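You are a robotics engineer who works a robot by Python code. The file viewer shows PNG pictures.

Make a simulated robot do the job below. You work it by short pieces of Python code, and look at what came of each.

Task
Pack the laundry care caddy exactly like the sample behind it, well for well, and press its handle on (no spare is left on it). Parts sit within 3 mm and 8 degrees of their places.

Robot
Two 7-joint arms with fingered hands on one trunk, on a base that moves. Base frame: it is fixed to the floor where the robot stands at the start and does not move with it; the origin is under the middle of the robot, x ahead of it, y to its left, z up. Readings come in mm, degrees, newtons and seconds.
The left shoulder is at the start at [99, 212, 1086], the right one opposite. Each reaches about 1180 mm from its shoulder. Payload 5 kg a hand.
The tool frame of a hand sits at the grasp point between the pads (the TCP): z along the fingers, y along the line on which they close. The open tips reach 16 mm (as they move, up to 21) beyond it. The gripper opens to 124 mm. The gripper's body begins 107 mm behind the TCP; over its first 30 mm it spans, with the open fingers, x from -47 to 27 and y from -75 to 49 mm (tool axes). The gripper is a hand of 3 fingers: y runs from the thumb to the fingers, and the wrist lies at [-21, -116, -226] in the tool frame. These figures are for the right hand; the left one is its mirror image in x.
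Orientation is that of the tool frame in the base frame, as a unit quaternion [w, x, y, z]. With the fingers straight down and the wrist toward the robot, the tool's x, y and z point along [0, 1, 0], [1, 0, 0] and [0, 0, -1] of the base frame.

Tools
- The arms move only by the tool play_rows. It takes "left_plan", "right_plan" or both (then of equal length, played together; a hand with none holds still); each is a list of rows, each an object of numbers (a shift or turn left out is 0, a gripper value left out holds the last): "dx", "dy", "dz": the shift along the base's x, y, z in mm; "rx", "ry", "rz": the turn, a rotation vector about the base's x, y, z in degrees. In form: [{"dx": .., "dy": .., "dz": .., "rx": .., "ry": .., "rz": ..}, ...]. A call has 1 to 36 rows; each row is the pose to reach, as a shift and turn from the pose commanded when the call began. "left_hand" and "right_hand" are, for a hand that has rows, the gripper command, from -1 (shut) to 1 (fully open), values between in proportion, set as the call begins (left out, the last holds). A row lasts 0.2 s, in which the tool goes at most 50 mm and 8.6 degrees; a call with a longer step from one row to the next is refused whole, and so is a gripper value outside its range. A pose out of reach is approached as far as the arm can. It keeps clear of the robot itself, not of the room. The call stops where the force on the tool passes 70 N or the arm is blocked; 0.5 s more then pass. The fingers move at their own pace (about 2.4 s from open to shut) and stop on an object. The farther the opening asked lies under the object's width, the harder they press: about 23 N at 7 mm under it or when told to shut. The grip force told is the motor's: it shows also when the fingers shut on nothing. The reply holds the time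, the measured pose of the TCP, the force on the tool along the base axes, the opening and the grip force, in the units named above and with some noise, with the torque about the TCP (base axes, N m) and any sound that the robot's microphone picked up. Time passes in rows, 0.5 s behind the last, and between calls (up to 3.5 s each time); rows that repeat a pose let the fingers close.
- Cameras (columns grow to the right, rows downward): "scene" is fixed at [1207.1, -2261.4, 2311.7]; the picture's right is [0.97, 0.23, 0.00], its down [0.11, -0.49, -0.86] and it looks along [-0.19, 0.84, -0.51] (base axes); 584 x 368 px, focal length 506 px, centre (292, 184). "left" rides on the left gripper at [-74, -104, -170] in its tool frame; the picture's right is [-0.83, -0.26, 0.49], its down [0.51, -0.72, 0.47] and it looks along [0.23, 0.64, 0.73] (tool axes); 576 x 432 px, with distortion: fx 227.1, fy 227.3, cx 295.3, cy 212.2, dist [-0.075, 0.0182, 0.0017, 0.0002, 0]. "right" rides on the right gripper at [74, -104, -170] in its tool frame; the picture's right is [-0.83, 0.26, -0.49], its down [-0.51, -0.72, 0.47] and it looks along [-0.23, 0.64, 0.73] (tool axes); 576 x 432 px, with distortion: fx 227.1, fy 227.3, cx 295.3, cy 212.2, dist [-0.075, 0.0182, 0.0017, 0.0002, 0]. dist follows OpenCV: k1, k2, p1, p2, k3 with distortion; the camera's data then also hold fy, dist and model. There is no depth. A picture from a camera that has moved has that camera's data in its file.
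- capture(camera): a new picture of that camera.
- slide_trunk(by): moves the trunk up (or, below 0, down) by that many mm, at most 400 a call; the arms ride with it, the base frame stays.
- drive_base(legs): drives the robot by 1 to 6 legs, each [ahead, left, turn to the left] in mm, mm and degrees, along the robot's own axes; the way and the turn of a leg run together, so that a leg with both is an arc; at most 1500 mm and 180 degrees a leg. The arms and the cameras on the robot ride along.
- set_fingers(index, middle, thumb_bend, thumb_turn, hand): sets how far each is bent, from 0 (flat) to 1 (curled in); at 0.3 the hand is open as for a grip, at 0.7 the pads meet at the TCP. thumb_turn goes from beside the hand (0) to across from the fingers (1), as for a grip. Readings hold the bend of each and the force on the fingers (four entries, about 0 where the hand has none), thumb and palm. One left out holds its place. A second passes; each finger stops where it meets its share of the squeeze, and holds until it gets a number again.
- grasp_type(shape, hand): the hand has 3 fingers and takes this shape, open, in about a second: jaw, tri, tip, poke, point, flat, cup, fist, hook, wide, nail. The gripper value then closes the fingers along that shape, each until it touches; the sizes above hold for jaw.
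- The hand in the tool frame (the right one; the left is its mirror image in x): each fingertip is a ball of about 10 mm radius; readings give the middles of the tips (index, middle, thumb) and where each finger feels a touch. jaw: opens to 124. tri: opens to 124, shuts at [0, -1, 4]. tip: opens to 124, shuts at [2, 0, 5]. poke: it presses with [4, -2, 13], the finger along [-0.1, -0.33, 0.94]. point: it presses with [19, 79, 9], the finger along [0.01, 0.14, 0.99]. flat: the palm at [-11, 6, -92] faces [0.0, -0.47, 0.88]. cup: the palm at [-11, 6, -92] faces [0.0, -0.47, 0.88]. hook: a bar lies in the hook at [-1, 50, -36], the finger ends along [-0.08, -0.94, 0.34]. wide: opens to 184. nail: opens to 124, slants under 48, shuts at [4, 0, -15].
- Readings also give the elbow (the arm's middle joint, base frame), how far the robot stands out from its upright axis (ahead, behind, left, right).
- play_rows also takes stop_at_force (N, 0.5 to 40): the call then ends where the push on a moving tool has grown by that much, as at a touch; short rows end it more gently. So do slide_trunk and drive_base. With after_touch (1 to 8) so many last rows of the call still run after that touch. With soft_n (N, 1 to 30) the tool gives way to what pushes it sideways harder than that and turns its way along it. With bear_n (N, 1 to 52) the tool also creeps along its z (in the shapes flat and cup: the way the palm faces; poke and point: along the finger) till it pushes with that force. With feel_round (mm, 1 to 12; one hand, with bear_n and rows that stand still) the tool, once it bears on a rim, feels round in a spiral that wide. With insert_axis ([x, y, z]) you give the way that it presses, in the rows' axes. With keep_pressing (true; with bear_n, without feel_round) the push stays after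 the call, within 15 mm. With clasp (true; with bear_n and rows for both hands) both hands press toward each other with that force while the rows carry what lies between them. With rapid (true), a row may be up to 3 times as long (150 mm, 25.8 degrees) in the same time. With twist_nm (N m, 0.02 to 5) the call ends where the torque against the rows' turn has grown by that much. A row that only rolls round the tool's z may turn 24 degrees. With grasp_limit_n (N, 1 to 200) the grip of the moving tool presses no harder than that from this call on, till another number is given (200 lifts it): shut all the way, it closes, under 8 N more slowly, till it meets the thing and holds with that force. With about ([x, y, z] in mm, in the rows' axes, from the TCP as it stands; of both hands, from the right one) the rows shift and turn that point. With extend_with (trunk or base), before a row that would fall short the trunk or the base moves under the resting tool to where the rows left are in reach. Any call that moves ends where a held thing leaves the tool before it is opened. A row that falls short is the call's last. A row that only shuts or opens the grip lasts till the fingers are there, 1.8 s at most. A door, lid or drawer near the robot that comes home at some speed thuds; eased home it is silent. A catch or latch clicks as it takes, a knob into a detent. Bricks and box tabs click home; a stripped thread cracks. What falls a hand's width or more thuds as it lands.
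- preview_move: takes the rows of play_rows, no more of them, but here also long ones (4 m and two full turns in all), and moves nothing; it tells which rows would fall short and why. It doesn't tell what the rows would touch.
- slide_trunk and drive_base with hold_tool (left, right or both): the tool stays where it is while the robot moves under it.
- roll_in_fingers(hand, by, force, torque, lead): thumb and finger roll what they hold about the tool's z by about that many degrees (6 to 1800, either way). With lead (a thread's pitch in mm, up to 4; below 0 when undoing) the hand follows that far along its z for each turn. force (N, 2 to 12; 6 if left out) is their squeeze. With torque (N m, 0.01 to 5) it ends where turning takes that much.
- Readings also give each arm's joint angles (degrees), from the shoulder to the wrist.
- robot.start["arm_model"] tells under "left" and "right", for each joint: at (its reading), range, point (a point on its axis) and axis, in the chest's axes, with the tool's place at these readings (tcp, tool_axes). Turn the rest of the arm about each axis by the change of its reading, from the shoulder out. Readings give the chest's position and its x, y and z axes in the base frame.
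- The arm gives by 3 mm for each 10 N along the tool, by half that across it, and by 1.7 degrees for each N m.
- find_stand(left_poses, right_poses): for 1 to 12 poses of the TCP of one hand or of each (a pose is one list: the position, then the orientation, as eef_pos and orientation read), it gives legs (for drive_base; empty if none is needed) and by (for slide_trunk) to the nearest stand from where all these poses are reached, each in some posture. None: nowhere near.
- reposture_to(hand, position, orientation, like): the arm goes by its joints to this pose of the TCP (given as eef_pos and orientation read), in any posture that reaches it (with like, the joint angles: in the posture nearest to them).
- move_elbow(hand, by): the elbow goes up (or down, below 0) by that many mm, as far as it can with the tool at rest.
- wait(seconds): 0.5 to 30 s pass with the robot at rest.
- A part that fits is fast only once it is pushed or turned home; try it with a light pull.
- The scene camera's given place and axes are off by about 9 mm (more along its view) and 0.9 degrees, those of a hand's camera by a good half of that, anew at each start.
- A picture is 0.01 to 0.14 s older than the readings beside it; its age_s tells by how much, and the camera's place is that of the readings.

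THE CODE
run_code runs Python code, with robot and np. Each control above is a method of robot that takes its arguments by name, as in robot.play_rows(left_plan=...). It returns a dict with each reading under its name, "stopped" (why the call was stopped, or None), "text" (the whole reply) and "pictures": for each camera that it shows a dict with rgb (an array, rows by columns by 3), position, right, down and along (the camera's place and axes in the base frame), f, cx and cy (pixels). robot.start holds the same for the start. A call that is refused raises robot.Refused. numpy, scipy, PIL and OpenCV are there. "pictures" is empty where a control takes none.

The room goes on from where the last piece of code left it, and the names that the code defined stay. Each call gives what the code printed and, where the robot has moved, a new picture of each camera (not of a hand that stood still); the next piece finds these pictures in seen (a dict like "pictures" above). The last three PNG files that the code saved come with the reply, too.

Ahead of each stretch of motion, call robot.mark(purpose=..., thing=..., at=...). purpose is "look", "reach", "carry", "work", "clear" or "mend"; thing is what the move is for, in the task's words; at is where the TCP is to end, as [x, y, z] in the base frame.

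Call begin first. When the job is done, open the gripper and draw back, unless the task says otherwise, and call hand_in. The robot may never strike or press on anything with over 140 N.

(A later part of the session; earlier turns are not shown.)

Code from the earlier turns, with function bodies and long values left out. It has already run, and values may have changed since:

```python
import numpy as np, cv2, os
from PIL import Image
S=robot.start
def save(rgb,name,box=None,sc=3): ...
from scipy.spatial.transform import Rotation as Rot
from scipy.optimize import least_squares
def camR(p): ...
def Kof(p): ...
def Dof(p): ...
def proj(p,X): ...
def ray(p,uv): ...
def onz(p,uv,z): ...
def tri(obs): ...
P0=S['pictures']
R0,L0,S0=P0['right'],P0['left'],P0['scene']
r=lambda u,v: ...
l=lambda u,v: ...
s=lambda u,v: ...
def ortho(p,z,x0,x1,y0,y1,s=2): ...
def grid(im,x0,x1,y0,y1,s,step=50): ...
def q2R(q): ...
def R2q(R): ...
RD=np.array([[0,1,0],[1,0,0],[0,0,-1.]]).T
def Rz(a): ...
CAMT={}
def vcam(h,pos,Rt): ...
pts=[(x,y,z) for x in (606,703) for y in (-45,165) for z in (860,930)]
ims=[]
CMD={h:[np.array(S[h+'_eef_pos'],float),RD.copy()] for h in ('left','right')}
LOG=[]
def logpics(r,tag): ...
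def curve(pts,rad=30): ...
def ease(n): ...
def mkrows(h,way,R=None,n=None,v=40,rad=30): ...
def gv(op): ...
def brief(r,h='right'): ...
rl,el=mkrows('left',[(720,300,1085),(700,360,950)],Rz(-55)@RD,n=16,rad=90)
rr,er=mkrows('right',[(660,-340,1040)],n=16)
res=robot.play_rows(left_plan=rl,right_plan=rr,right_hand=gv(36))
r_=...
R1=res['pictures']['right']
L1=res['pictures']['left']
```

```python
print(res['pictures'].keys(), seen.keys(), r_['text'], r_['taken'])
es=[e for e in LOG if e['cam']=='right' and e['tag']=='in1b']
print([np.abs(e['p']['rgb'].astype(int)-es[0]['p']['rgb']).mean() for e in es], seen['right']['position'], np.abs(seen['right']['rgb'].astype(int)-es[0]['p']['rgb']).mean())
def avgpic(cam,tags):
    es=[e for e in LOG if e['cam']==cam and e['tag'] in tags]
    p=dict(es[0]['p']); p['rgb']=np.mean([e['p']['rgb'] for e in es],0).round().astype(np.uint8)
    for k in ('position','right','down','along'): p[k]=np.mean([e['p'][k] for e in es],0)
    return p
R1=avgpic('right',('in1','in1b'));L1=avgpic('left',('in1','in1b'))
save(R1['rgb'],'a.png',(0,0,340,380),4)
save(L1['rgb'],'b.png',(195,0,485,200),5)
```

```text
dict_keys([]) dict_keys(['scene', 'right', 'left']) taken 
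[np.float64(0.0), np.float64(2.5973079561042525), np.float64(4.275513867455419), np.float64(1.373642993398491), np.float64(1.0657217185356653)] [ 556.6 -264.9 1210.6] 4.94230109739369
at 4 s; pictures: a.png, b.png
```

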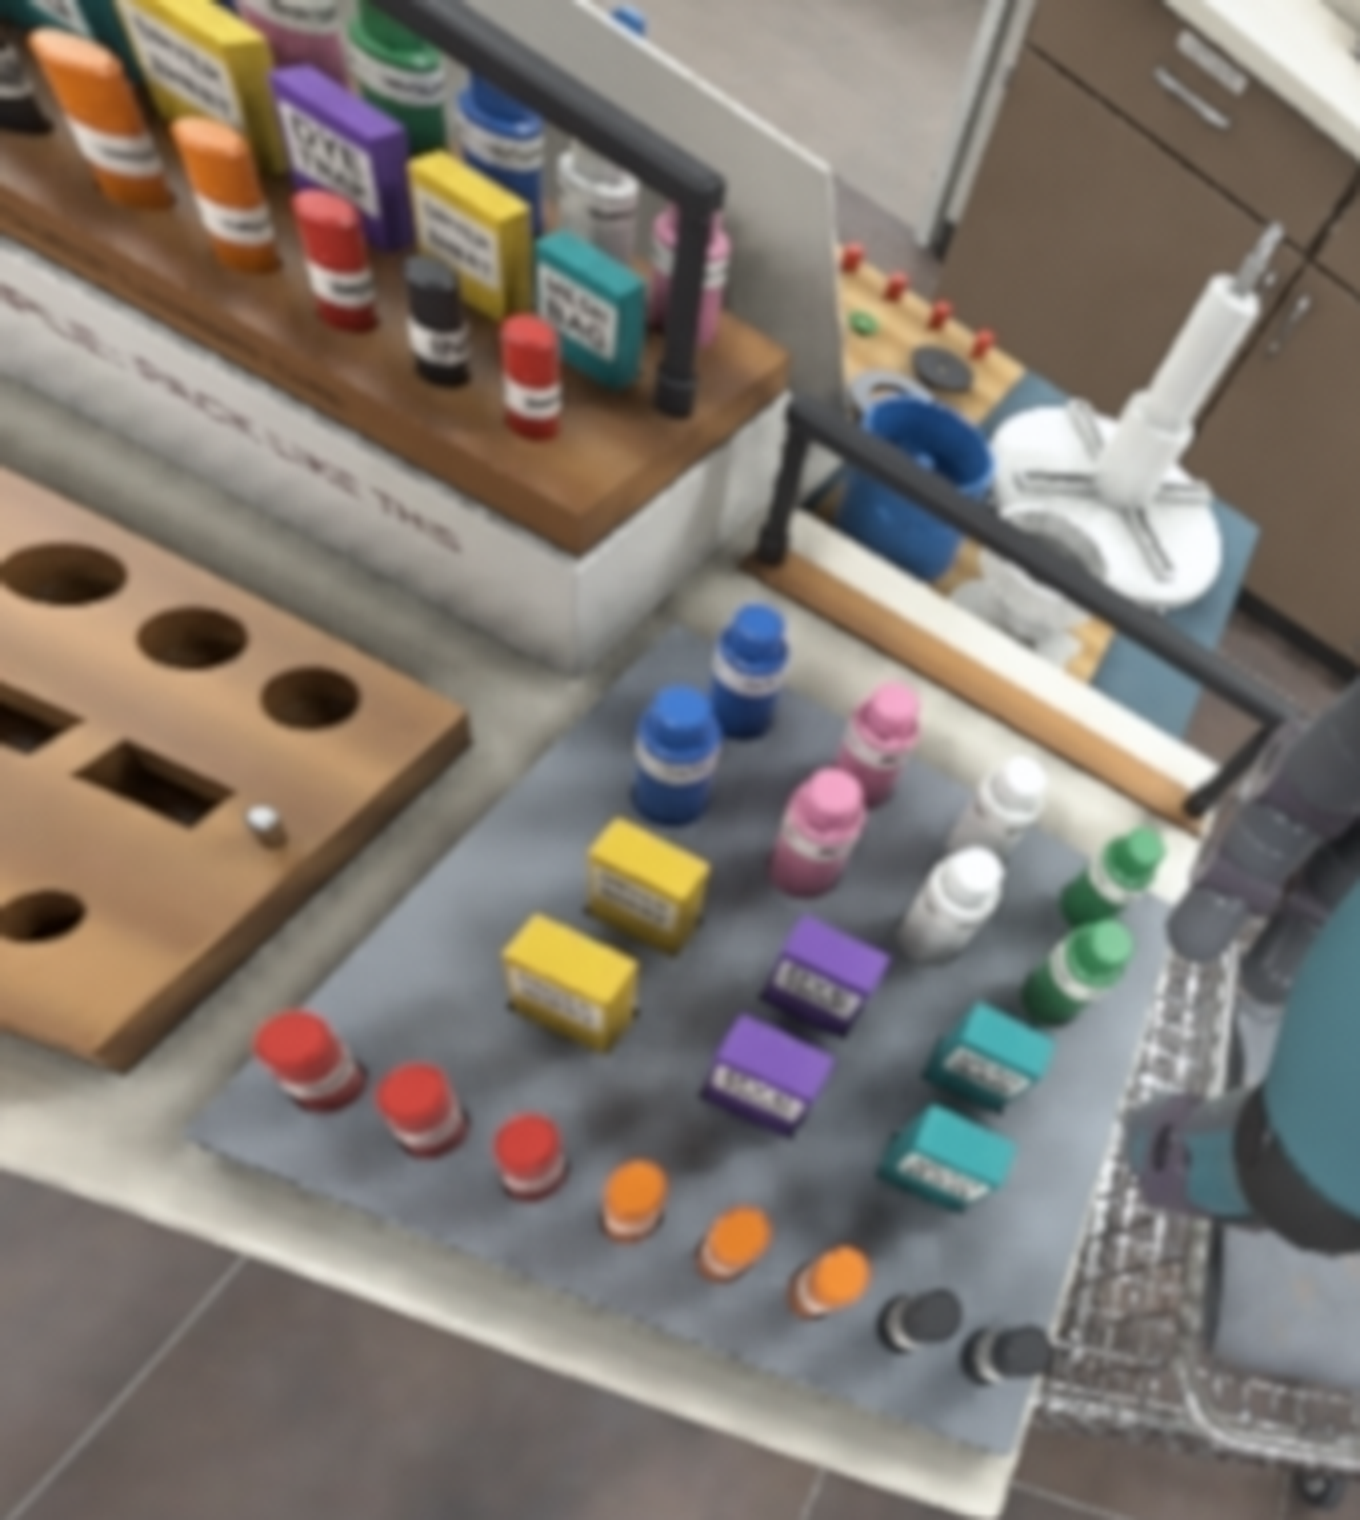

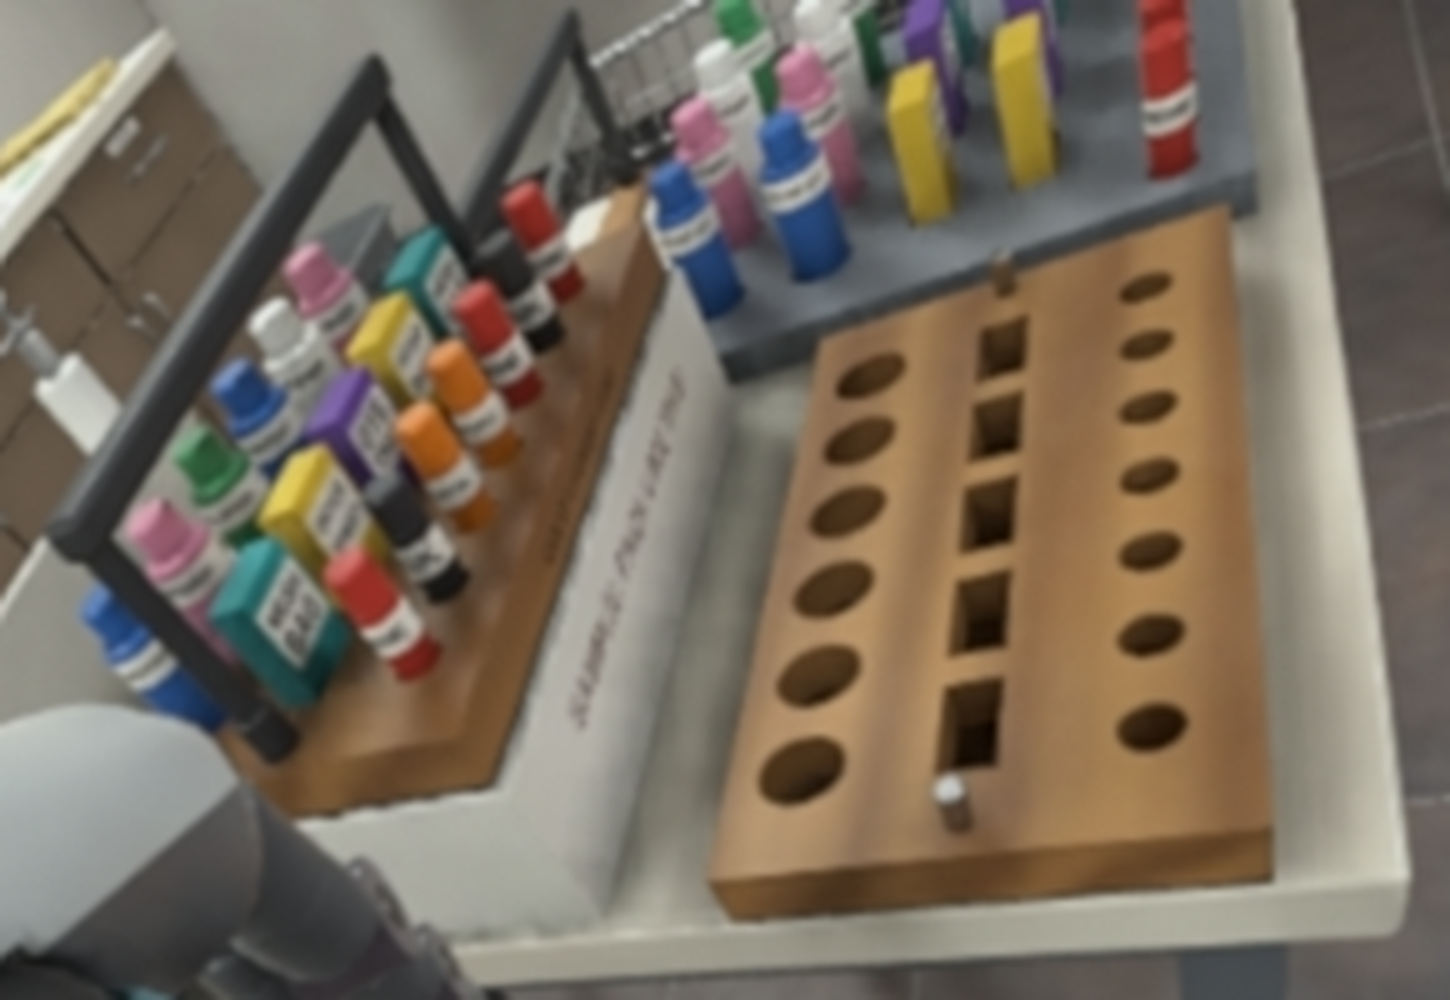

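```python
VIEWS={'R0':('right',R0),'L0':('left',L0),'R1':('right',R1),'L1':('left',L1)}
r=lambda u,v:('R0',np.array([u/4-.5,v/4-.5])); l=lambda u,v:('L0',np.array([260+u/4-.5,130+v/4-.5]))
r1=lambda u,v:('R1',np.array([u/4-.5,v/4-.5])); l1=lambda u,v:('L1',np.array([195+u/5-.5,v/5-.5]))
OBS={'cBR':[r(113,613),l(1047,705),r1(466,708),l1(822,341)],'cBL':[l(268,1033),l1(709,880)],'cFR':[r1(101,1050),l1(1230,205)],
'wb1':[l(390,1075),l1(802,770)],'wb2':[l(498,1035),l1(819,677)],'wb3':[l(612,991),l1(834,589)],'wb4':[l(731,944),l1(848,511),r1(63,573)],'wb5':[l(856,893),l1(860,440),r1(192,638)],'wb6':[l(989,839),l1(871,375),r1(310,697)],
'ws7':[l1(1146,287),r1(40,916)],
'x5BL':[r1(130,742),l(1020,1032)],'x5BR':[r1(235,793),l(1153,990)],'x5FR':[r1(191,827),l(1224,1073)],'x5FL':[r1(76,775),l(1080,1112)],
'pinR':[r1(262,818),l1(1002,258)],
'blueB':[r(393,541),l(1172,347),r1(762,622),l1(668,171)],'blueF':[r(294,610),r1(682,706),l1(782,122)],
'pinkB':[r(525,613),r1(898,701),l1(693,110)],'pinkF':[r(437,686),r1(838,788),l1(800,57)],
'whiteB':[r(650,680),r1(1022,775),l1(713,50)],'whiteF':[r(579,757),r1(977,867)],'greenB':[r(769,750),r1(1143,847)],'greenF':[r(710,828),r1(1108,940)],
'yellowB':[r(243,742),r1(648,862),l1(912,82)],'yellowF':[r(135,821),r1(570,960),l1(1016,35)],'purpleB':[r(422,829),r1(835,958)],'purpleF':[r(340,912),r1(778,1058)],
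'tealB':[r(591,910),r1(1004,1043)],'tealF':[r(523,997),r1(962,1147)],
'red1':[r1(293,1040),l1(1166,36)],'red3':[r(58,968),r1(527,1144)],'orange1':[r(172,1013),r1(637,1188)],'orange2':[r(272,1057),r1(740,1234)],'orange3':[r(370,1097),r1(842,1274)],
'black1':[r(463,1139),r1(936,1315)],'black2':[r(553,1178),r1(1026,1351)],
'Sred7':[r(124,262),l(803,405),r1(531,331),l1(520,196)],'Sblack6':[l(688,468),r1(431,272),l1(497,243)],'Sred5':[l(576,528),r1(325,207),l1(474,296)],'Sor4':[l(468,585),r1(209,134),l1(446,356)],'Sor3':[l(362,636),r1(78,48),l1(418,421)],
'Steal5':[r(218,208),l(660,298),r1(590,263),l1(415,255)],'Syel4':[r(77,127),l(522,378),r1(471,184),l1(378,324)],'Spur3':[l(393,452),r1(339,100),l1(338,400)],
'cuppin':[r(695,417),l(565,101)],'agit':[r(1031,188),r1(1275,228),('L0',np.array([387.,22]))]}
def corr(p,c,d=None):
    R=camR(p); q=dict(p); pos=p['position']+R@c[3:6]; R=R@Rot.from_rotvec(c[:3],degrees=True).as_matrix()
    if d is not None: pos=pos+d[3:6]; R=Rot.from_rotvec(d[:3],degrees=True).as_matrix()@R
    q.update(position=pos,right=R[:,0],down=R[:,1],along=R[:,2]); return q
names=list(OBS); X0=np.array([tri([(VIEWS[v][1],uv) for v,uv in OBS[n]])[0] for n in names])
vn=list(VIEWS)
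def unpack(x):
    C={'right':x[:6],'left':x[6:12]}; D=x[12:12+6*len(vn)].reshape(-1,6); X=x[12+6*len(vn):].reshape(-1,3)
    return C,D,X,{v:corr(VIEWS[v][1],C[VIEWS[v][0]],D[i]) for i,v in enumerate(vn)}
def fun(x):
    C,D,X,cams=unpack(x); out=[]
    pr={v:proj(cams[v],X) for v in vn}
    for i,n in enumerate(names):
        for v,uv in OBS[n]: out.append((pr[v][i]-uv)/.35)
    out.append(x[:12]/np.tile([.4]*3+[3.5]*3,2)); out.append((D/([.08]*3+[.4]*3)).ravel())
    ix=lambda ns:[names.index(n) for n in ns]
    for g in (['cBR','cBL','cFR','wb1','wb2','wb3','wb4','wb5','wb6','ws7','x5BL','x5BR','x5FR','x5FL'],[n for n in names if n[:4] in('blue','pink','whit','gree')],[n for n in names if n[:4] in('yell','purp','teal')],[n for n in names if n[:3] in('red','ora','bla')]):
        z=X[ix(g),2]; out.append((z-z.mean())/.3)
    return np.concatenate(out)
sol=least_squares(fun,np.r_[np.zeros(12+6*len(vn)),X0.ravel()],loss='soft_l1')
C,D,X,cams=unpack(sol.x); cov=np.linalg.inv(sol.jac.T@sol.jac); sd=np.sqrt(np.diag(cov))
np.set_printoptions(precision=2)
print(C,sd[:12]); print(D); print('rms',np.sqrt(np.mean(sol.fun**2)))
PT=dict(zip(names,X))
for i,n in enumerate(names): print(n,X[i],[np.round(proj(cams[v],X[i])[0]-uv,1).tolist() for v,uv in OBS[n]])
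print(sd[-9:])
```

```text
{'right': array([-0.64,  0.19, -0.24, -1.88, -2.33, -6.2 ]), 'left': array([-0.35, -0.15, -0.7 ,  3.13, -0.12,  1.94])} [0.22 0.16 0.2  2.92 3.37 3.76 0.15 0.23 0.21 2.7  2.   3.07]
[[ 0.04 -0.04 -0.1  -0.02 -0.14  0.13]
 [ 0.   -0.03 -0.02 -0.01 -0.04 -0.18]
 [-0.07  0.06  0.08  0.01  0.19 -0.1 ]
 [ 0.02  0.02  0.04  0.02 -0.    0.14]]
rms 0.7747632916594033
cBR [731.5  -85.58 859.73] [[0.4, 0.7], [-0.3, -0.0], [-0.4, 0.1], [0.2, -0.1]]
cBL [723.   197.73 859.52] [[-0.0, 0.1], [-0.1, -0.1]]
cFR [583.54 -91.77 859.43] [[-0.1, 0.1], [-1.1, -0.3]]
wb1 [700.05 157.43 859.55] [[-0.0, -0.0], [0.0, -0.0]]
wb2 [701.21 116.58 859.47] [[-0.2, -0.0], [0.1, -0.3]]
wb3 [702.42  75.22 859.54] [[-0.1, -0.0], [0.1, -0.1]]
wb4 [703.47  34.39 859.6 ] [[-0.1, 0.0], [0.1, 0.0], [0.1, 0.0]]
wb5 [704.6   -6.55 859.61] [[-0.0, 0.1], [0.1, 0.1], [0.2, -0.1]]
wb6 [705.73 -47.65 859.76] [[-0.2, 0.1], [0.2, 0.2], [0.3, 0.2]]
ws7 [608.01 -52.47 859.61] [[0.1, 0.1], [0.0, -0.0]]
x5BL [664.07 -23.73 859.35] [[-0.2, -0.7], [0.4, -0.2]]
x5BR [664.59 -57.55 859.5 ] [[0.2, -0.3], [0.0, 0.2]]
x5FR [647.85 -58.06 859.62] [[-0.2, 0.3], [-0.0, -0.2]]
x5FL [646.96 -24.08 859.53] [[-0.3, 0.1], [0.1, -0.3]]
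pinR [656.56 -77.15 873.52] [[-0.0, 0.1], [-0.1, -0.0]]
blueB [ 796.81 -161.39  916.82] [[0.1, -0.4], [0.3, -0.3], [-0.7, -0.1], [0.2, 0.5]]
blueF [ 744.59 -163.13  916.88] [[-0.3, -0.1], [0.2, 0.5], [-0.4, 0.0]]
pinkB [ 798.43 -221.83  916.86] [[0.2, -0.1], [-0.3, 0.2], [-0.1, -0.2]]
pinkF [ 746.27 -222.82  917.05] [[0.4, -0.0], [-0.9, 0.8], [-0.3, 0.2]]
whiteB [ 800.05 -280.67  916.97] [[-0.2, 0.1], [0.3, -0.0], [0.1, 0.5]]
whiteF [ 749.18 -282.5   916.85] [[-0.2, -0.0], [0.2, -0.0]]
greenB [ 800.35 -340.89  916.86] [[-0.1, -0.2], [0.1, 0.2]]
greenF [ 750.18 -342.21  916.83] [[-0.3, -0.2], [0.4, 0.1]]
yellowB [ 693.82 -184.84  902.36] [[0.0, -0.1], [0.0, -0.1], [0.6, -0.1]]
yellowF [ 652.28 -185.46  902.49] [[0.9, -0.3], [-0.4, 0.1], [0.8, 0.1]]
purpleB [ 695.6  -254.41  902.44] [[0.0, 0.4], [-0.1, -0.3]]
purpleF [ 654.75 -255.6   902.46] [[0.3, -0.0], [-0.3, 0.0]]
tealB [ 698.14 -323.21  902.38] [[-0.5, 0.5], [0.5, -0.5]]
tealF [ 656.34 -324.5   902.38] [[-0.3, 0.2], [0.3, -0.3]]
red1 [ 600.16 -141.75  899.31] [[-0.0, -0.1], [0.0, -0.1]]
red3 [ 601.58 -207.49  899.46] [[0.2, 0.5], [-0.3, -0.2]]
orange1 [ 603.23 -240.45  899.36] [[-0.1, -0.0], [0.1, -0.0]]
orange2 [ 603.54 -273.06  899.38] [[-0.1, 0.0], [0.1, -0.1]]
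orange3 [ 604.94 -306.    899.43] [[0.1, 0.2], [-0.1, -0.1]]
black1 [ 605.15 -338.99  899.39] [[-0.0, 0.2], [0.0, -0.1]]
black2 [ 605.87 -371.82  899.38] [[-0.1, 0.1], [0.1, -0.1]]
Sred7 [811.4  -55.37 969.64] [[0.4, -0.2], [-0.1, 0.3], [-0.0, -0.1], [0.3, -0.1]]
Sblack6 [810.13 -20.7  969.72] [[0.0, 0.1], [0.2, -0.3], [0.3, 0.1]]
Sred5 [808.85  14.18 969.68] [[0.1, 0.1], [0.1, -0.1], [-0.0, 0.1]]
Sor4 [808.    49.24 969.47] [[-0.2, -0.1], [-0.1, 0.2], [0.1, -0.2]]
Sor3 [807.94  84.33 969.14] [[0.1, -0.3], [-0.5, 0.6], [-0.7, -0.1]]
Steal5 [859.59 -44.03 971.  ] [[-0.1, -0.4], [0.2, 0.5], [1.5, 0.1], [-0.6, 0.2]]
Syel4 [858.06   3.8  970.93] [[-0.0, -1.2], [0.2, 0.2], [0.2, 0.4], [-0.4, 0.1]]
Spur3 [856.52  50.8  970.94] [[-0.0, -0.0], [-0.1, 0.2], [-0.3, -0.1]]
cuppin [1093.13 -122.9   798.62] [[-0.1, 0.1], [-0.0, -0.1]]
agit [1282.84 -239.52  995.9 ] [[-0.1, 0.3], [0.2, -0.2], [-0.0, 0.0]]
[1.73 1.62 3.83 3.04 2.29 4.51 4.13 2.76 4.2 ]
at 4 s; pictures: none, as the robot has not moved
```

```python
def view(p,box,sc,polys=(),name=None,gain=1.0):
    rgb=p['rgb'] if gain==1 else (255*(p['rgb']/255.)**(1/gain)).astype(np.uint8)
    im=np.array(Image.fromarray(rgb).crop(box).resize((int((box[2]-box[0])*sc),int((box[3]-box[1])*sc)),Image.BICUBIC))
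    for Pn,col in polys:
        uv=(proj(p,Pn)+.5-np.array(box[:2]))*sc-.5
        if len(uv)==1: cv2.drawMarker(im,tuple(int(round(a)) for a in uv[0]),col,cv2.MARKER_CROSS,9,1)
        else: cv2.polylines(im,[np.round(uv*16).astype(np.int32)],False,col,1,cv2.LINE_AA,4)
    if name: Image.fromarray(im).save(name)
    return im
def ball(p,c,rad):
    d=c-p['position']; d/=np.linalg.norm(d); a=np.cross(d,[0,0,1.]); a/=np.linalg.norm(a); b=np.cross(d,a)
    t=np.linspace(0,2*np.pi,40)[:,None]; return c+rad*(a*np.cos(t)+b*np.sin(t))
def tipsW(rd,h): return np.array(rd[h+'_eef_pos'])+np.array(rd[h+'_fingertips'])@q2R(rd[h+'_orientation']).T
ims=[]
for v,rd,h,box in (('R0',S,'right',(255,165,355,365)),('R1',res,'right',(255,165,355,365)),('L1',res,'left',(240,165,340,365))):
    c=cams[v]; raw=VIEWS[v][1]
    po=[(ball(c,t,10),(255,0,0)) for t in tipsW(rd,h)]
    ims.append(view(c,box,5,po,gain=1.4))
Image.fromarray(np.hstack(ims)).save('a.png')
```

```text
at 4 s; pictures: a.png
```

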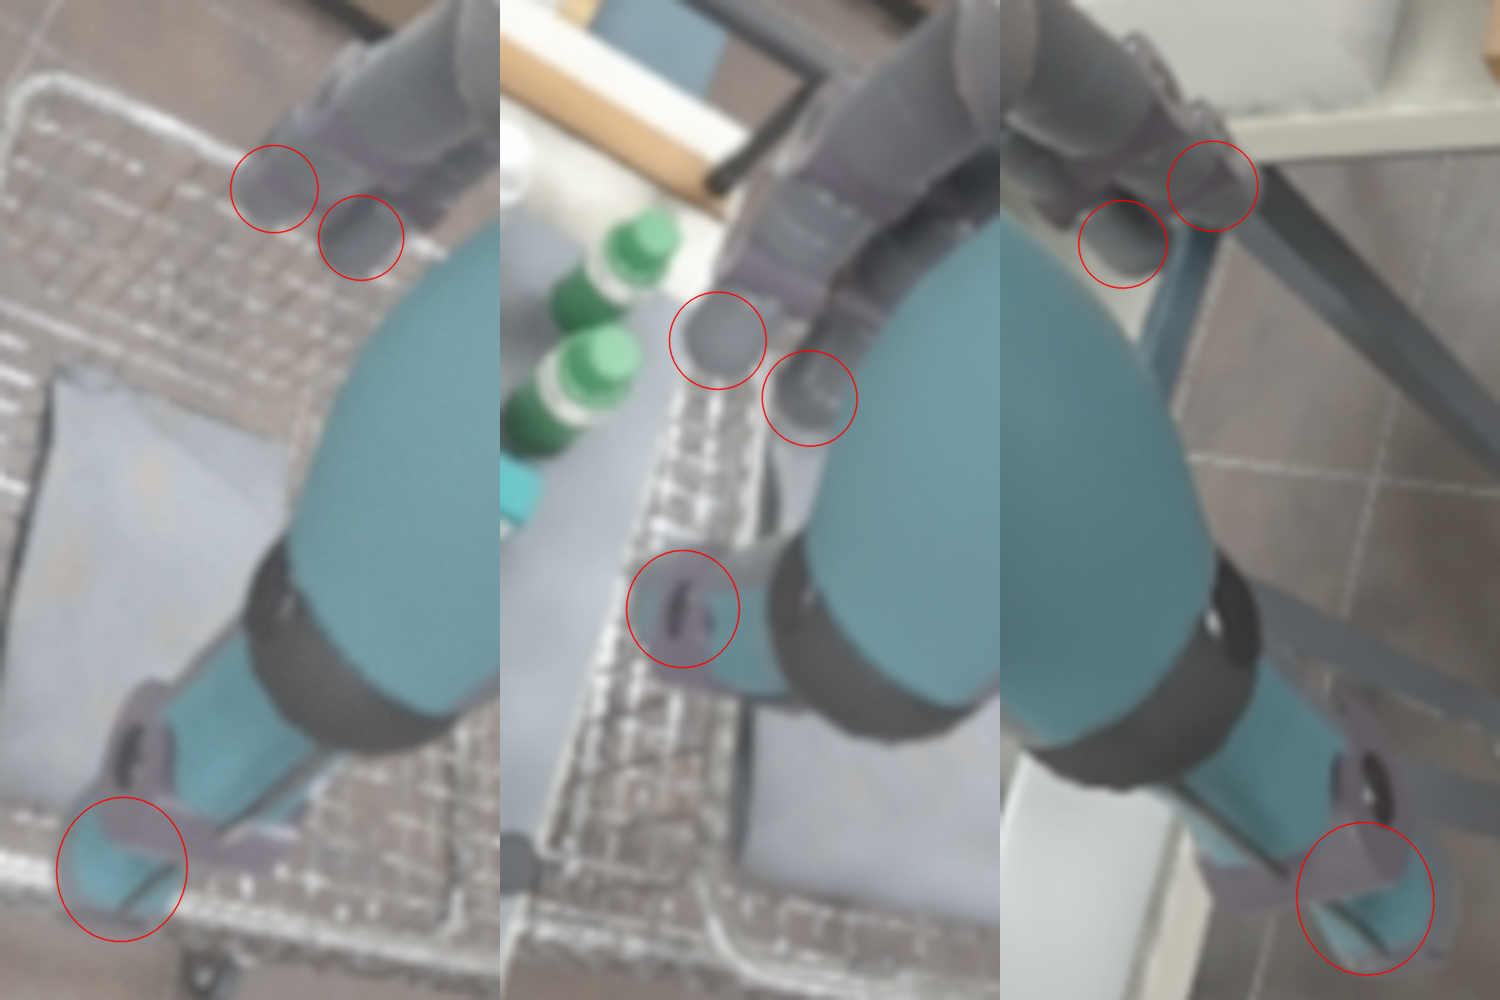

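```python
sc_=[robot.capture(camera='scene')['pictures']['scene'] for i in range(8)]
S1=dict(sc_[0]); S1['rgb']=np.mean([p['rgb'] for p in sc_],0).round().astype(np.uint8)
po=[(ball(S1,t,10),(255,0,0)) for t in tipsW(res,'right')]
T=np.array(res['right_eef_pos'])
po+=[(np.array([T+[a,0,0],T+[a,0,120]]),(255,255,0)) for a in (-50,0,50)]
view(S1,(240,150,310,215),16,po,'a.png')
view(R1,(270,130,420,320),7,[],'b.png',gain=1.5)
```

```text
at 4 s; pictures: a.png, b.png
```

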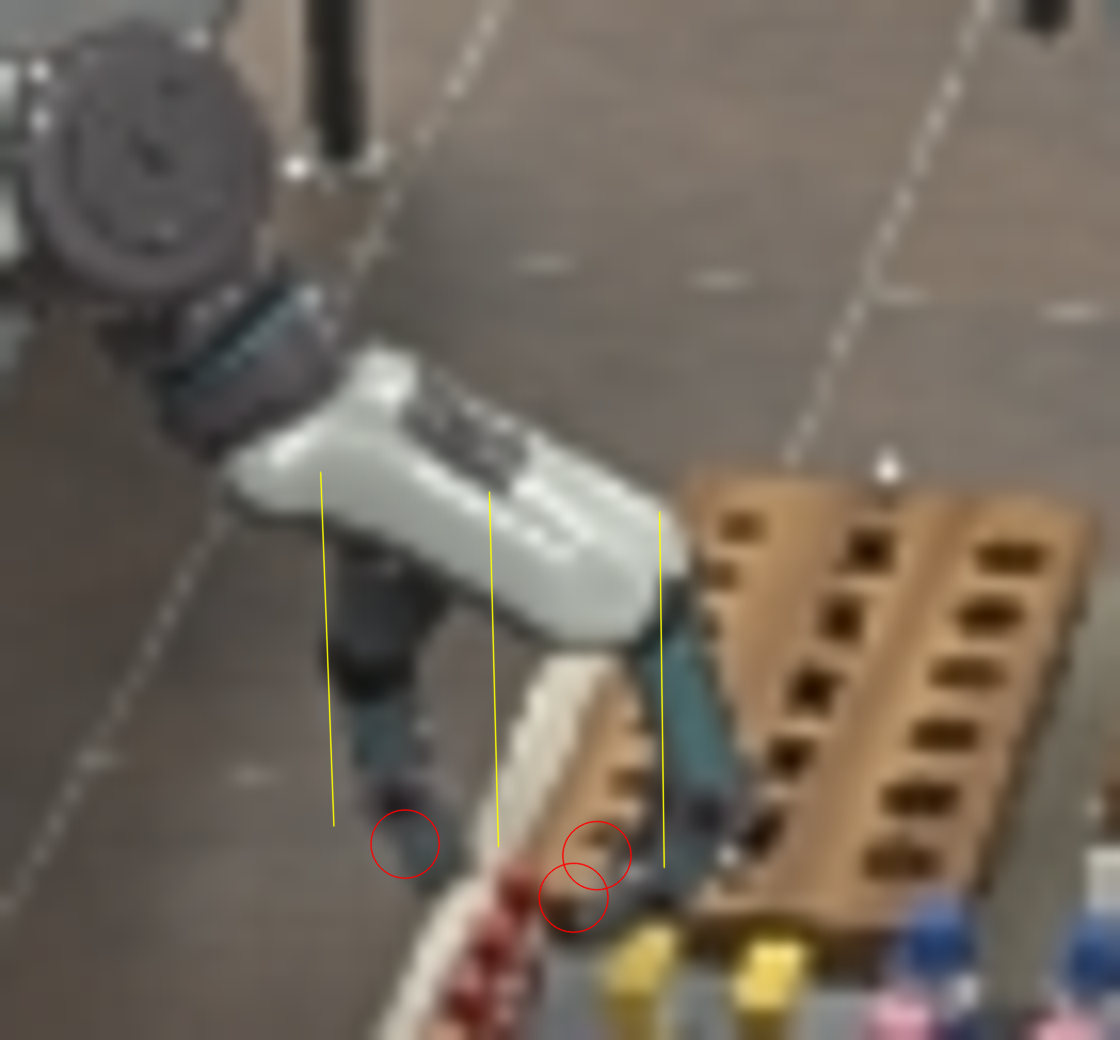

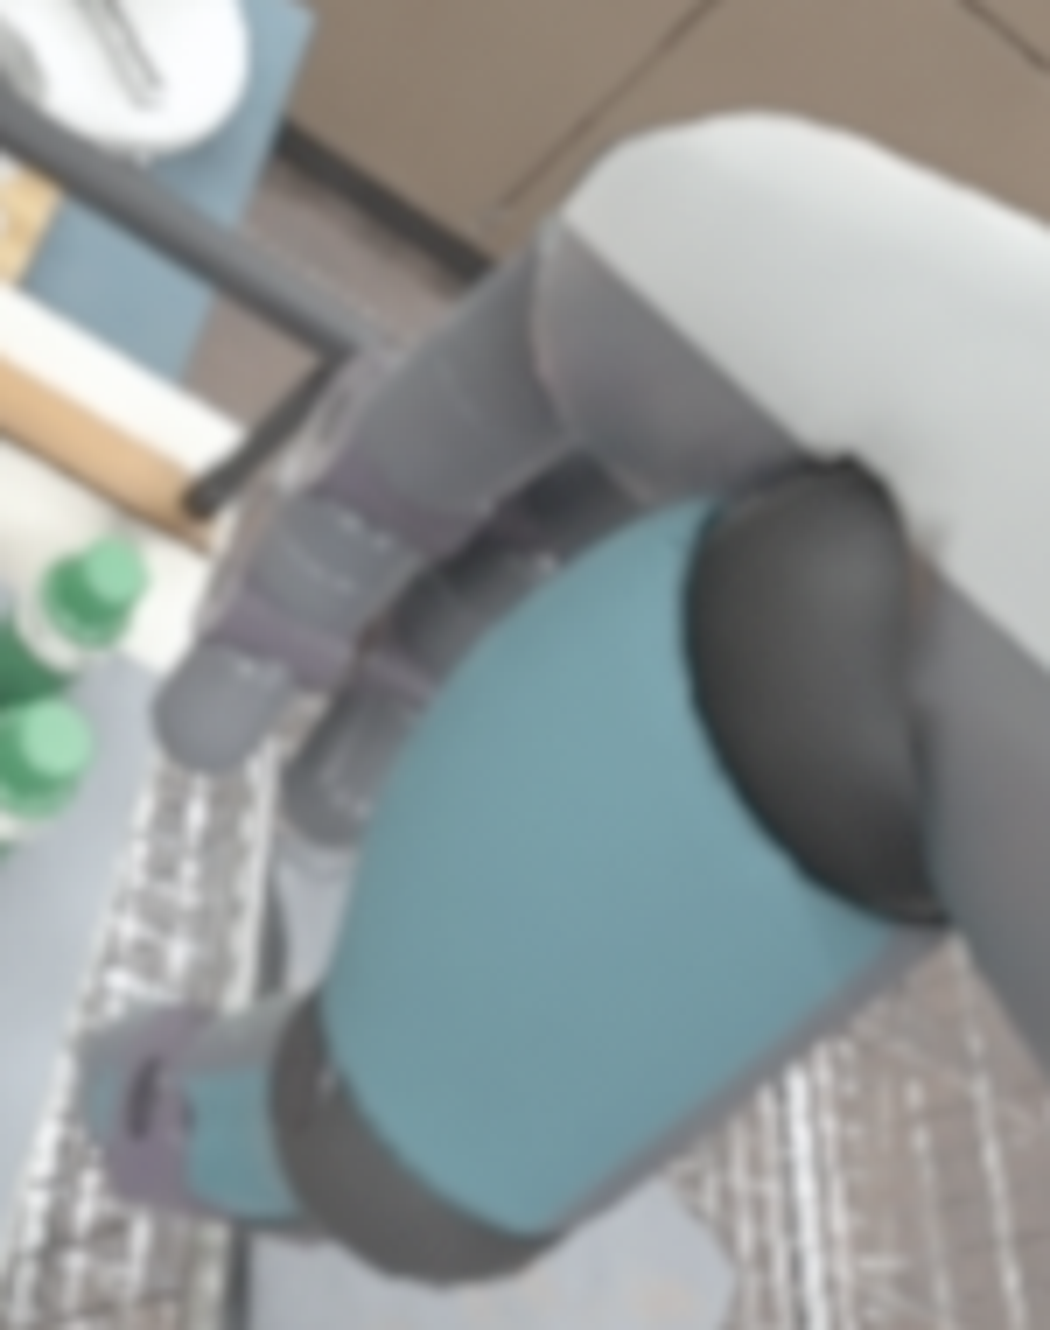

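```python
def snap(rd,tag,cs=('right','left'),n=4):
    out={}
    for c in cs:
        ps=[robot.capture(camera=c)['pictures'][c] for i in range(n)]
        p=dict(ps[-1]); p['rgb']=np.mean([q['rgb'] for q in ps],0).round().astype(np.uint8); out[c]=p
    PIC[tag]=dict(rd=rd,cmd=[CMD['right'][0].copy(),CMD['right'][1].copy()],**out); return out
PIC={}
def go(way,R=None,n=None,v=40,rad=30,op=None,hold=0,**kw):
    rows,e=mkrows('right',way,R,n,v,rad); rows+= [rows[-1]]*hold
    if op is not None: kw['right_hand']=gv(op)
    rd=robot.play_rows(right_plan=rows,**kw)
    CMD['right']=e
    brief(rd)
    for k in rd:
        if k not in S and not k.endswith('joints allow a turn about the tool\'s z of'): print('  ',k,rd[k])
    return rd
robot.mark(purpose='reach',thing='teal box',at=[660,-322,960])
rd=robot.grasp_type(shape='tip',hand='right'); brief(rd)
RW=Rz(1.5)@RD
rd=go([(660,-322,960)],RW,n=9,op=28)
print(rd['text'])
o=snap(rd,'in2',('right','left','scene'),6)
R2,L2,S2=o['right'],o['left'],o['scene']
T=np.array(rd['right_eef_pos'])
po=[(ball(S2,t,10),(255,0,0)) for t in tipsW(rd,'right')]+[(np.array([T+[a,0,0],T+[a,0,120]]),(255,255,0)) for a in (-50,0,50)]
view(S2,(240,165,310,230),16,po,'a.png')
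c=corr(R2,C['right'])
view(c,(220,130,420,330),6,[(ball(c,t,10),(255,0,0)) for t in tipsW(rd,'right')],'b.png',gain=1.4)
view(L2,(330,0,480,80),8,[],'c.png')
```

```text
t=4.5 stop=None pos=[660.2, -339.1, 1039.5] cmd=[ 660. -340. 1040.] rerr=[-0.08, -0.08, 0.08] F=[-0.6, 0.1, -0.7] T=[0.04, 0.0, 0.01] op=111.7 gf=0.1 tips=[[-0.4, 70.2, 2.7], [-12.7, -4.2, -54.3], [0.1, -70.9, 2.5]] ff=[0.0, 0.1, 0.0, 0.0, 0.0, 0.0]
t=6.9 stop=None pos=[659.6, -322.4, 961.1] cmd=[ 660. -322.  960.] rerr=[0.08, 0.08, -0.04] F=[0.5, 0.5, 0.3] T=[0.04, -0.03, 0.04] op=28.2 gf=0.1 tips=[[2.1, 21.4, 3.9], [-12.7, -3.8, -56.1], [0.9, -22.8, 2.9]] ff=[0.0, 0.2, 0.0, 0.0, 0.0, 0.0]
t: 6.9
left_eef_pos: [698.3, 360.1, 951.3]
left_orientation: [0.002, 0.953, 0.303, 0.002]
left_force: [-0.4, 0.5, -0.3]
left_torque: [0.0, -0.04, -0.05]
left_opening: 123.7
left_gripper_force: 0.1
left_shape: jaw
left_bend: [0.3, 0.3, 0.3, 0.97]
left_finger forces: [0.0, 0.0, 0.0, 0.1, 0.0, 0.0]
left_fingertips: [[-9.2, 71.6, 4.5], [16.1, 71.3, 4.9], [0.0, -71.3, 2.5]]
left_joint angles: [86.3, 63.1, -26.1, 105.9, 93.9, -85.4, -21.2]
left_elbow: [293.6, 630.5, 964.9]
right_eef_pos: [659.6, -322.4, 961.1]
right_orientation: [-0.001, 0.698, 0.716, 0.0]
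right_force: [0.5, 0.5, 0.3]
right_torque: [0.04, -0.03, 0.04]
right_opening: 28.2
right_gripper_force: 0.1
right_shape: tip
right_bend: [0.62, 0.93, 0.61, 1.0]
right_finger forces: [0.0, 0.2, 0.0, 0.0, 0.0, 0.0]
right_fingertips: [[2.1, 21.4, 3.9], [-12.7, -3.8, -56.1], [0.9, -22.8, 2.9]]
right_joint angles: [16.1, 120.4, 20.8, 126.9, 79.1, -48.1, 60.1]
right_elbow: [217.7, -618.9, 1310.5]
right joints allow a turn about the tool's z of: [130.0, -210.0]
trunk travel left (down, up): [-275.0, 288.0]
robot x, y, heading: [0.9, 0.5, -0.2]
stands out: [776.0, 297.0, 724.0, 715.0]
chest position: [83.8, 0.4, 1097.6]
chest axes: [[0.8069, 0.0, -0.5907], [0.0, 1.0, 0.0], [0.5907, 0.0, 0.8069]]
at 7 s; pictures: scene, right, a.png, b.png, c.png
```

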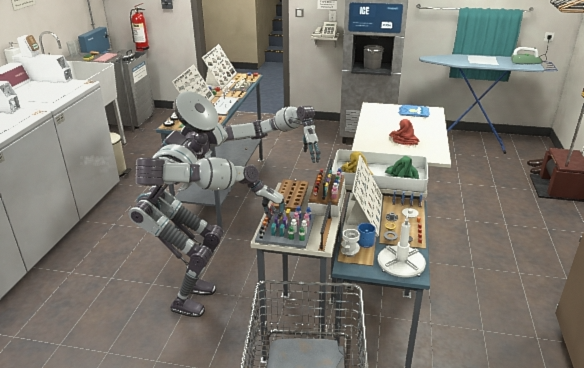

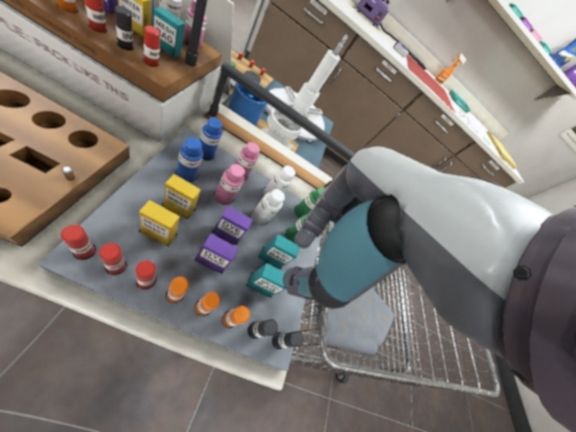

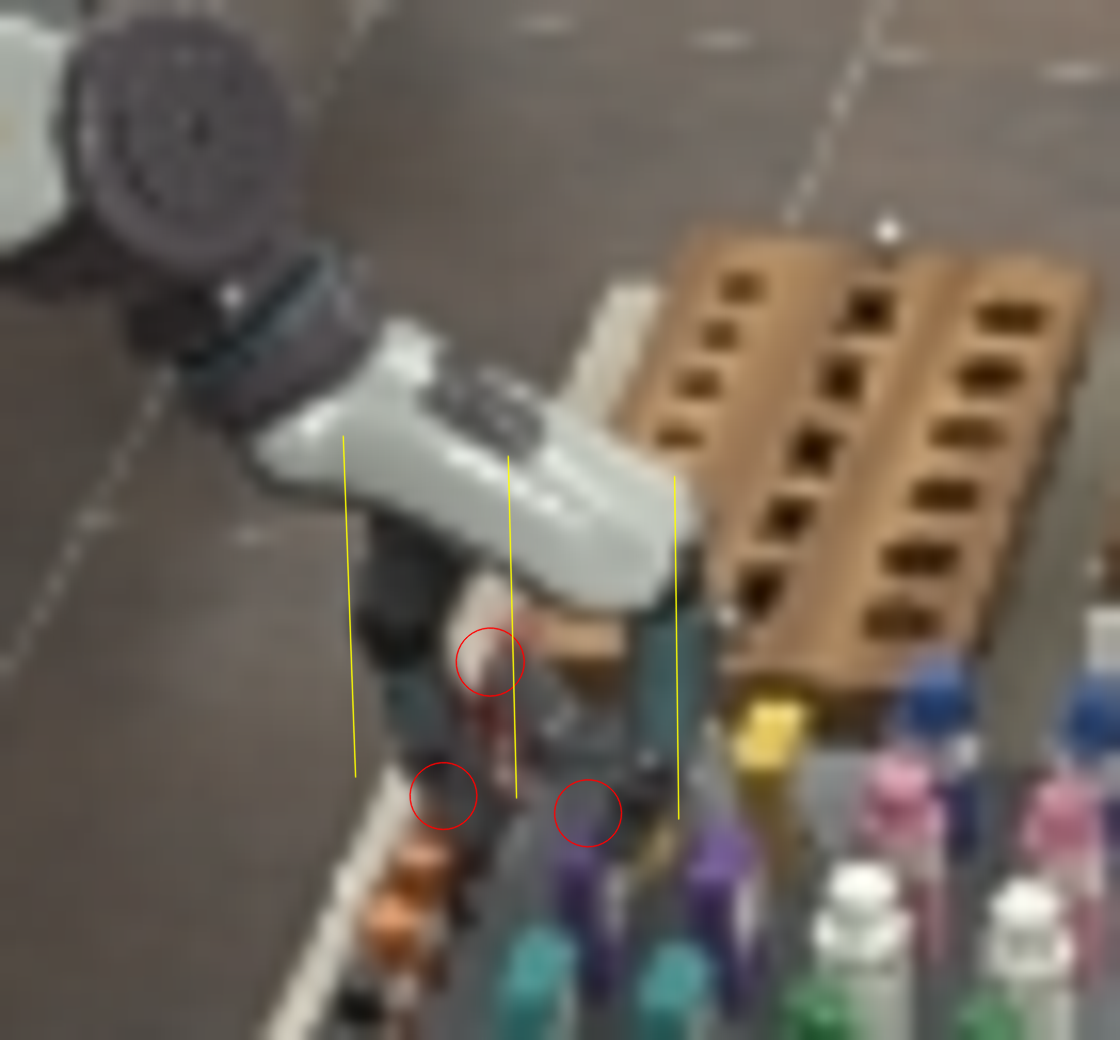

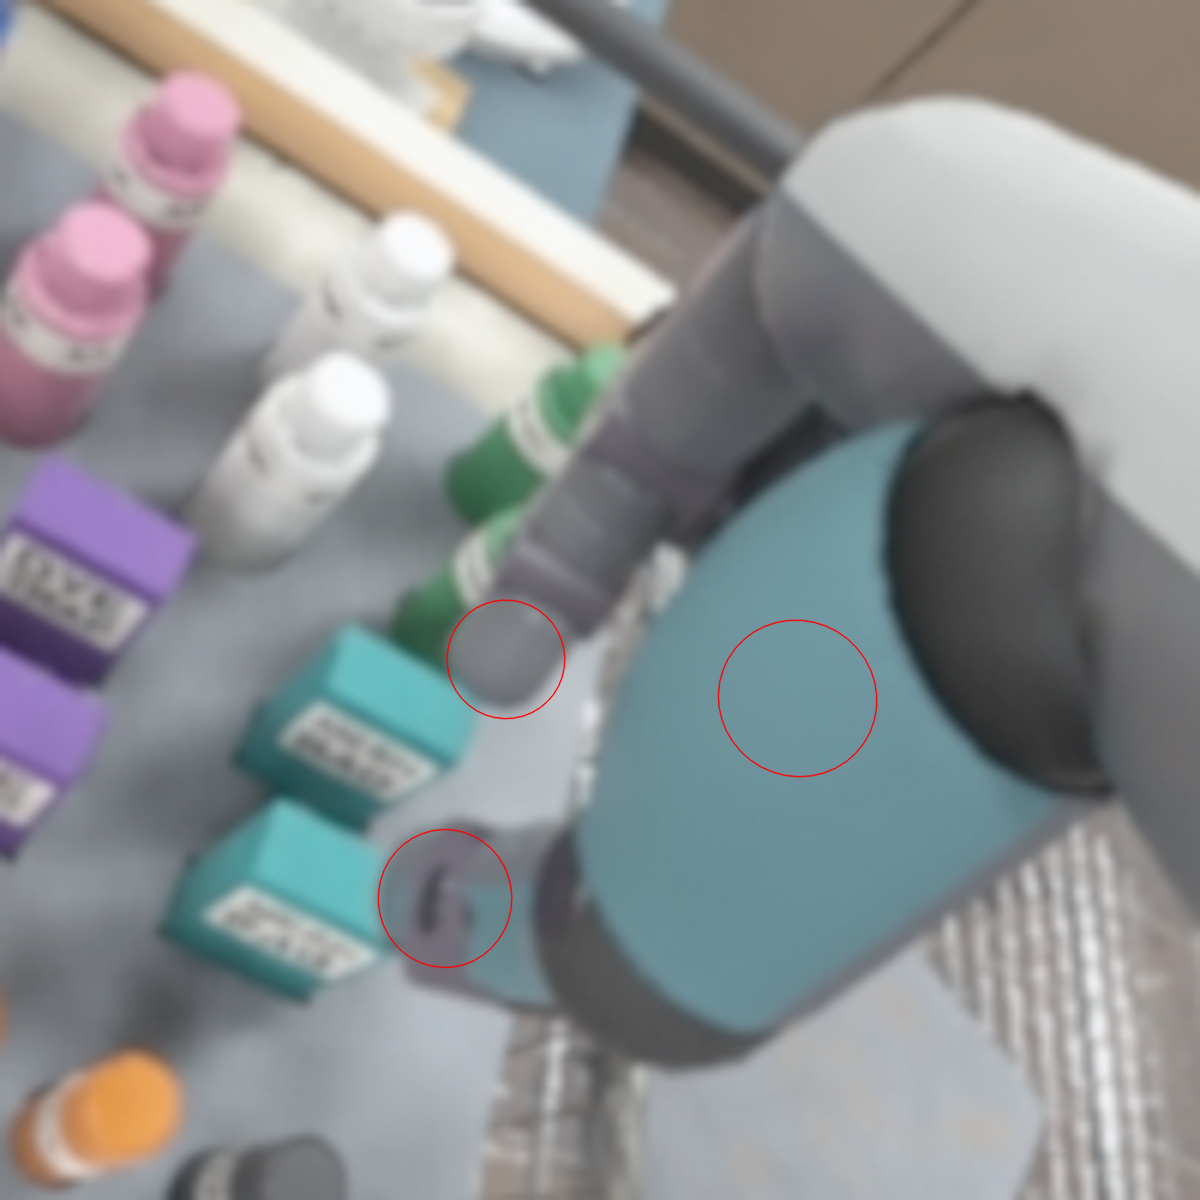

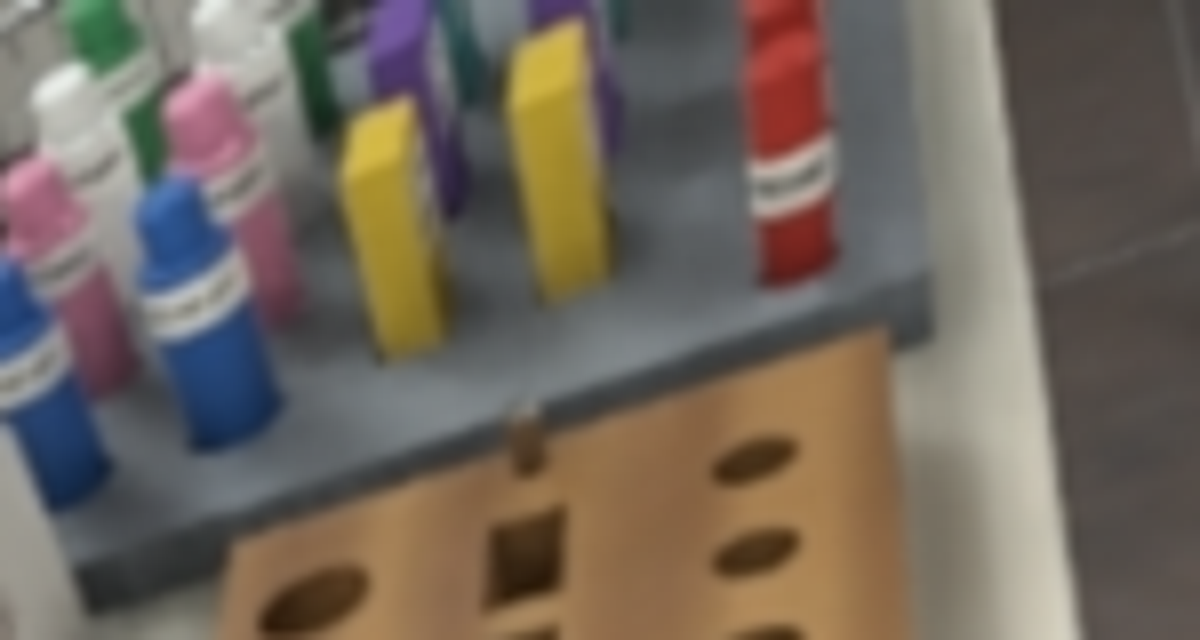

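```python
rdH=rd
c=corr(R2,C['right']); Rt=q2R(rd['right_orientation']); T=np.array(rd['right_eef_pos'])
def toolx(c,uv,x,T,Rt):
    o=Rt.T@(c['position']-T); d=Rt.T@ray(c,uv)[0]; return o+d*(x-o[0])/d[0]
for nm,(u,v),xs in (('tip',(508,660),(2.1,)),('DIP',(552,590),(2,3.2,4.5)),('PIP',(650,462),(3,4.7,6)),('MCP',(800,290),(7,9)),('thumb screw',(432,900),(8,10,12)),('thumb ip',(440,905),(0,1))):
    print(nm,[toolx(c,(220+u/6-.5,130+v/6-.5),x,T,Rt) for x in xs])
def circ(c,rad,n=40):
    t=np.linspace(0,2*np.pi,n); return np.array(c)+rad*np.c_[np.cos(t),np.sin(t),0*t]
def rect(c,a,b,yaw):
    return np.array(c)+np.array([[a,b,0],[a,-b,0],[-a,-b,0],[-a,b,0],[a,b,0]])/2@Rz(yaw).T
po=[]
for n,X_ in PT.items():
    if n[:4] in('blue','pink','whit','gree'): po.append((circ(X_,8),(255,0,0)))
    elif n[:4] in('yell','purp','teal'): po.append((rect(X_,15,32,1.5),(255,0,0)))
    elif n[:3] in('red','ora','bla'): po.append((circ(X_,8),(0,255,255)))
    elif n[:2]=='wb': po.append((circ(X_,13.5),(0,255,255)))
po.append((np.array([PT[k] for k in('x5BL','x5BR','x5FR','x5FL','x5BL')]),(0,255,255)))
view(c,(0,80,330,370),4.5,po,'a.png')
view(c,(0,80,330,370),4.5,[],'b.png')
```

```text
tip [array([ 2.1 , 20.76,  2.91])]
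DIP [array([ 2.  , 31.24, -6.32]), array([ 3.2 , 29.09, -8.94]), array([  4.5 ,  26.76, -11.78])]
PIP [array([  3.  ,  43.9 , -31.54]), array([  4.7 ,  40.54, -34.74]), array([  6.  ,  37.96, -37.19])]
MCP [array([  7.  ,  48.88, -71.  ]), array([  9.  ,  44.56, -73.88])]
thumb screw [array([  8.  , -29.71,  -9.15]), array([ 10.  , -31.87, -13.81]), array([ 12.  , -34.04, -18.47])]
thumb ip [array([  0.  , -22.77,   6.  ]), array([  1.  , -23.84,   3.71])]
at 7 s; pictures: a.png, b.png
```

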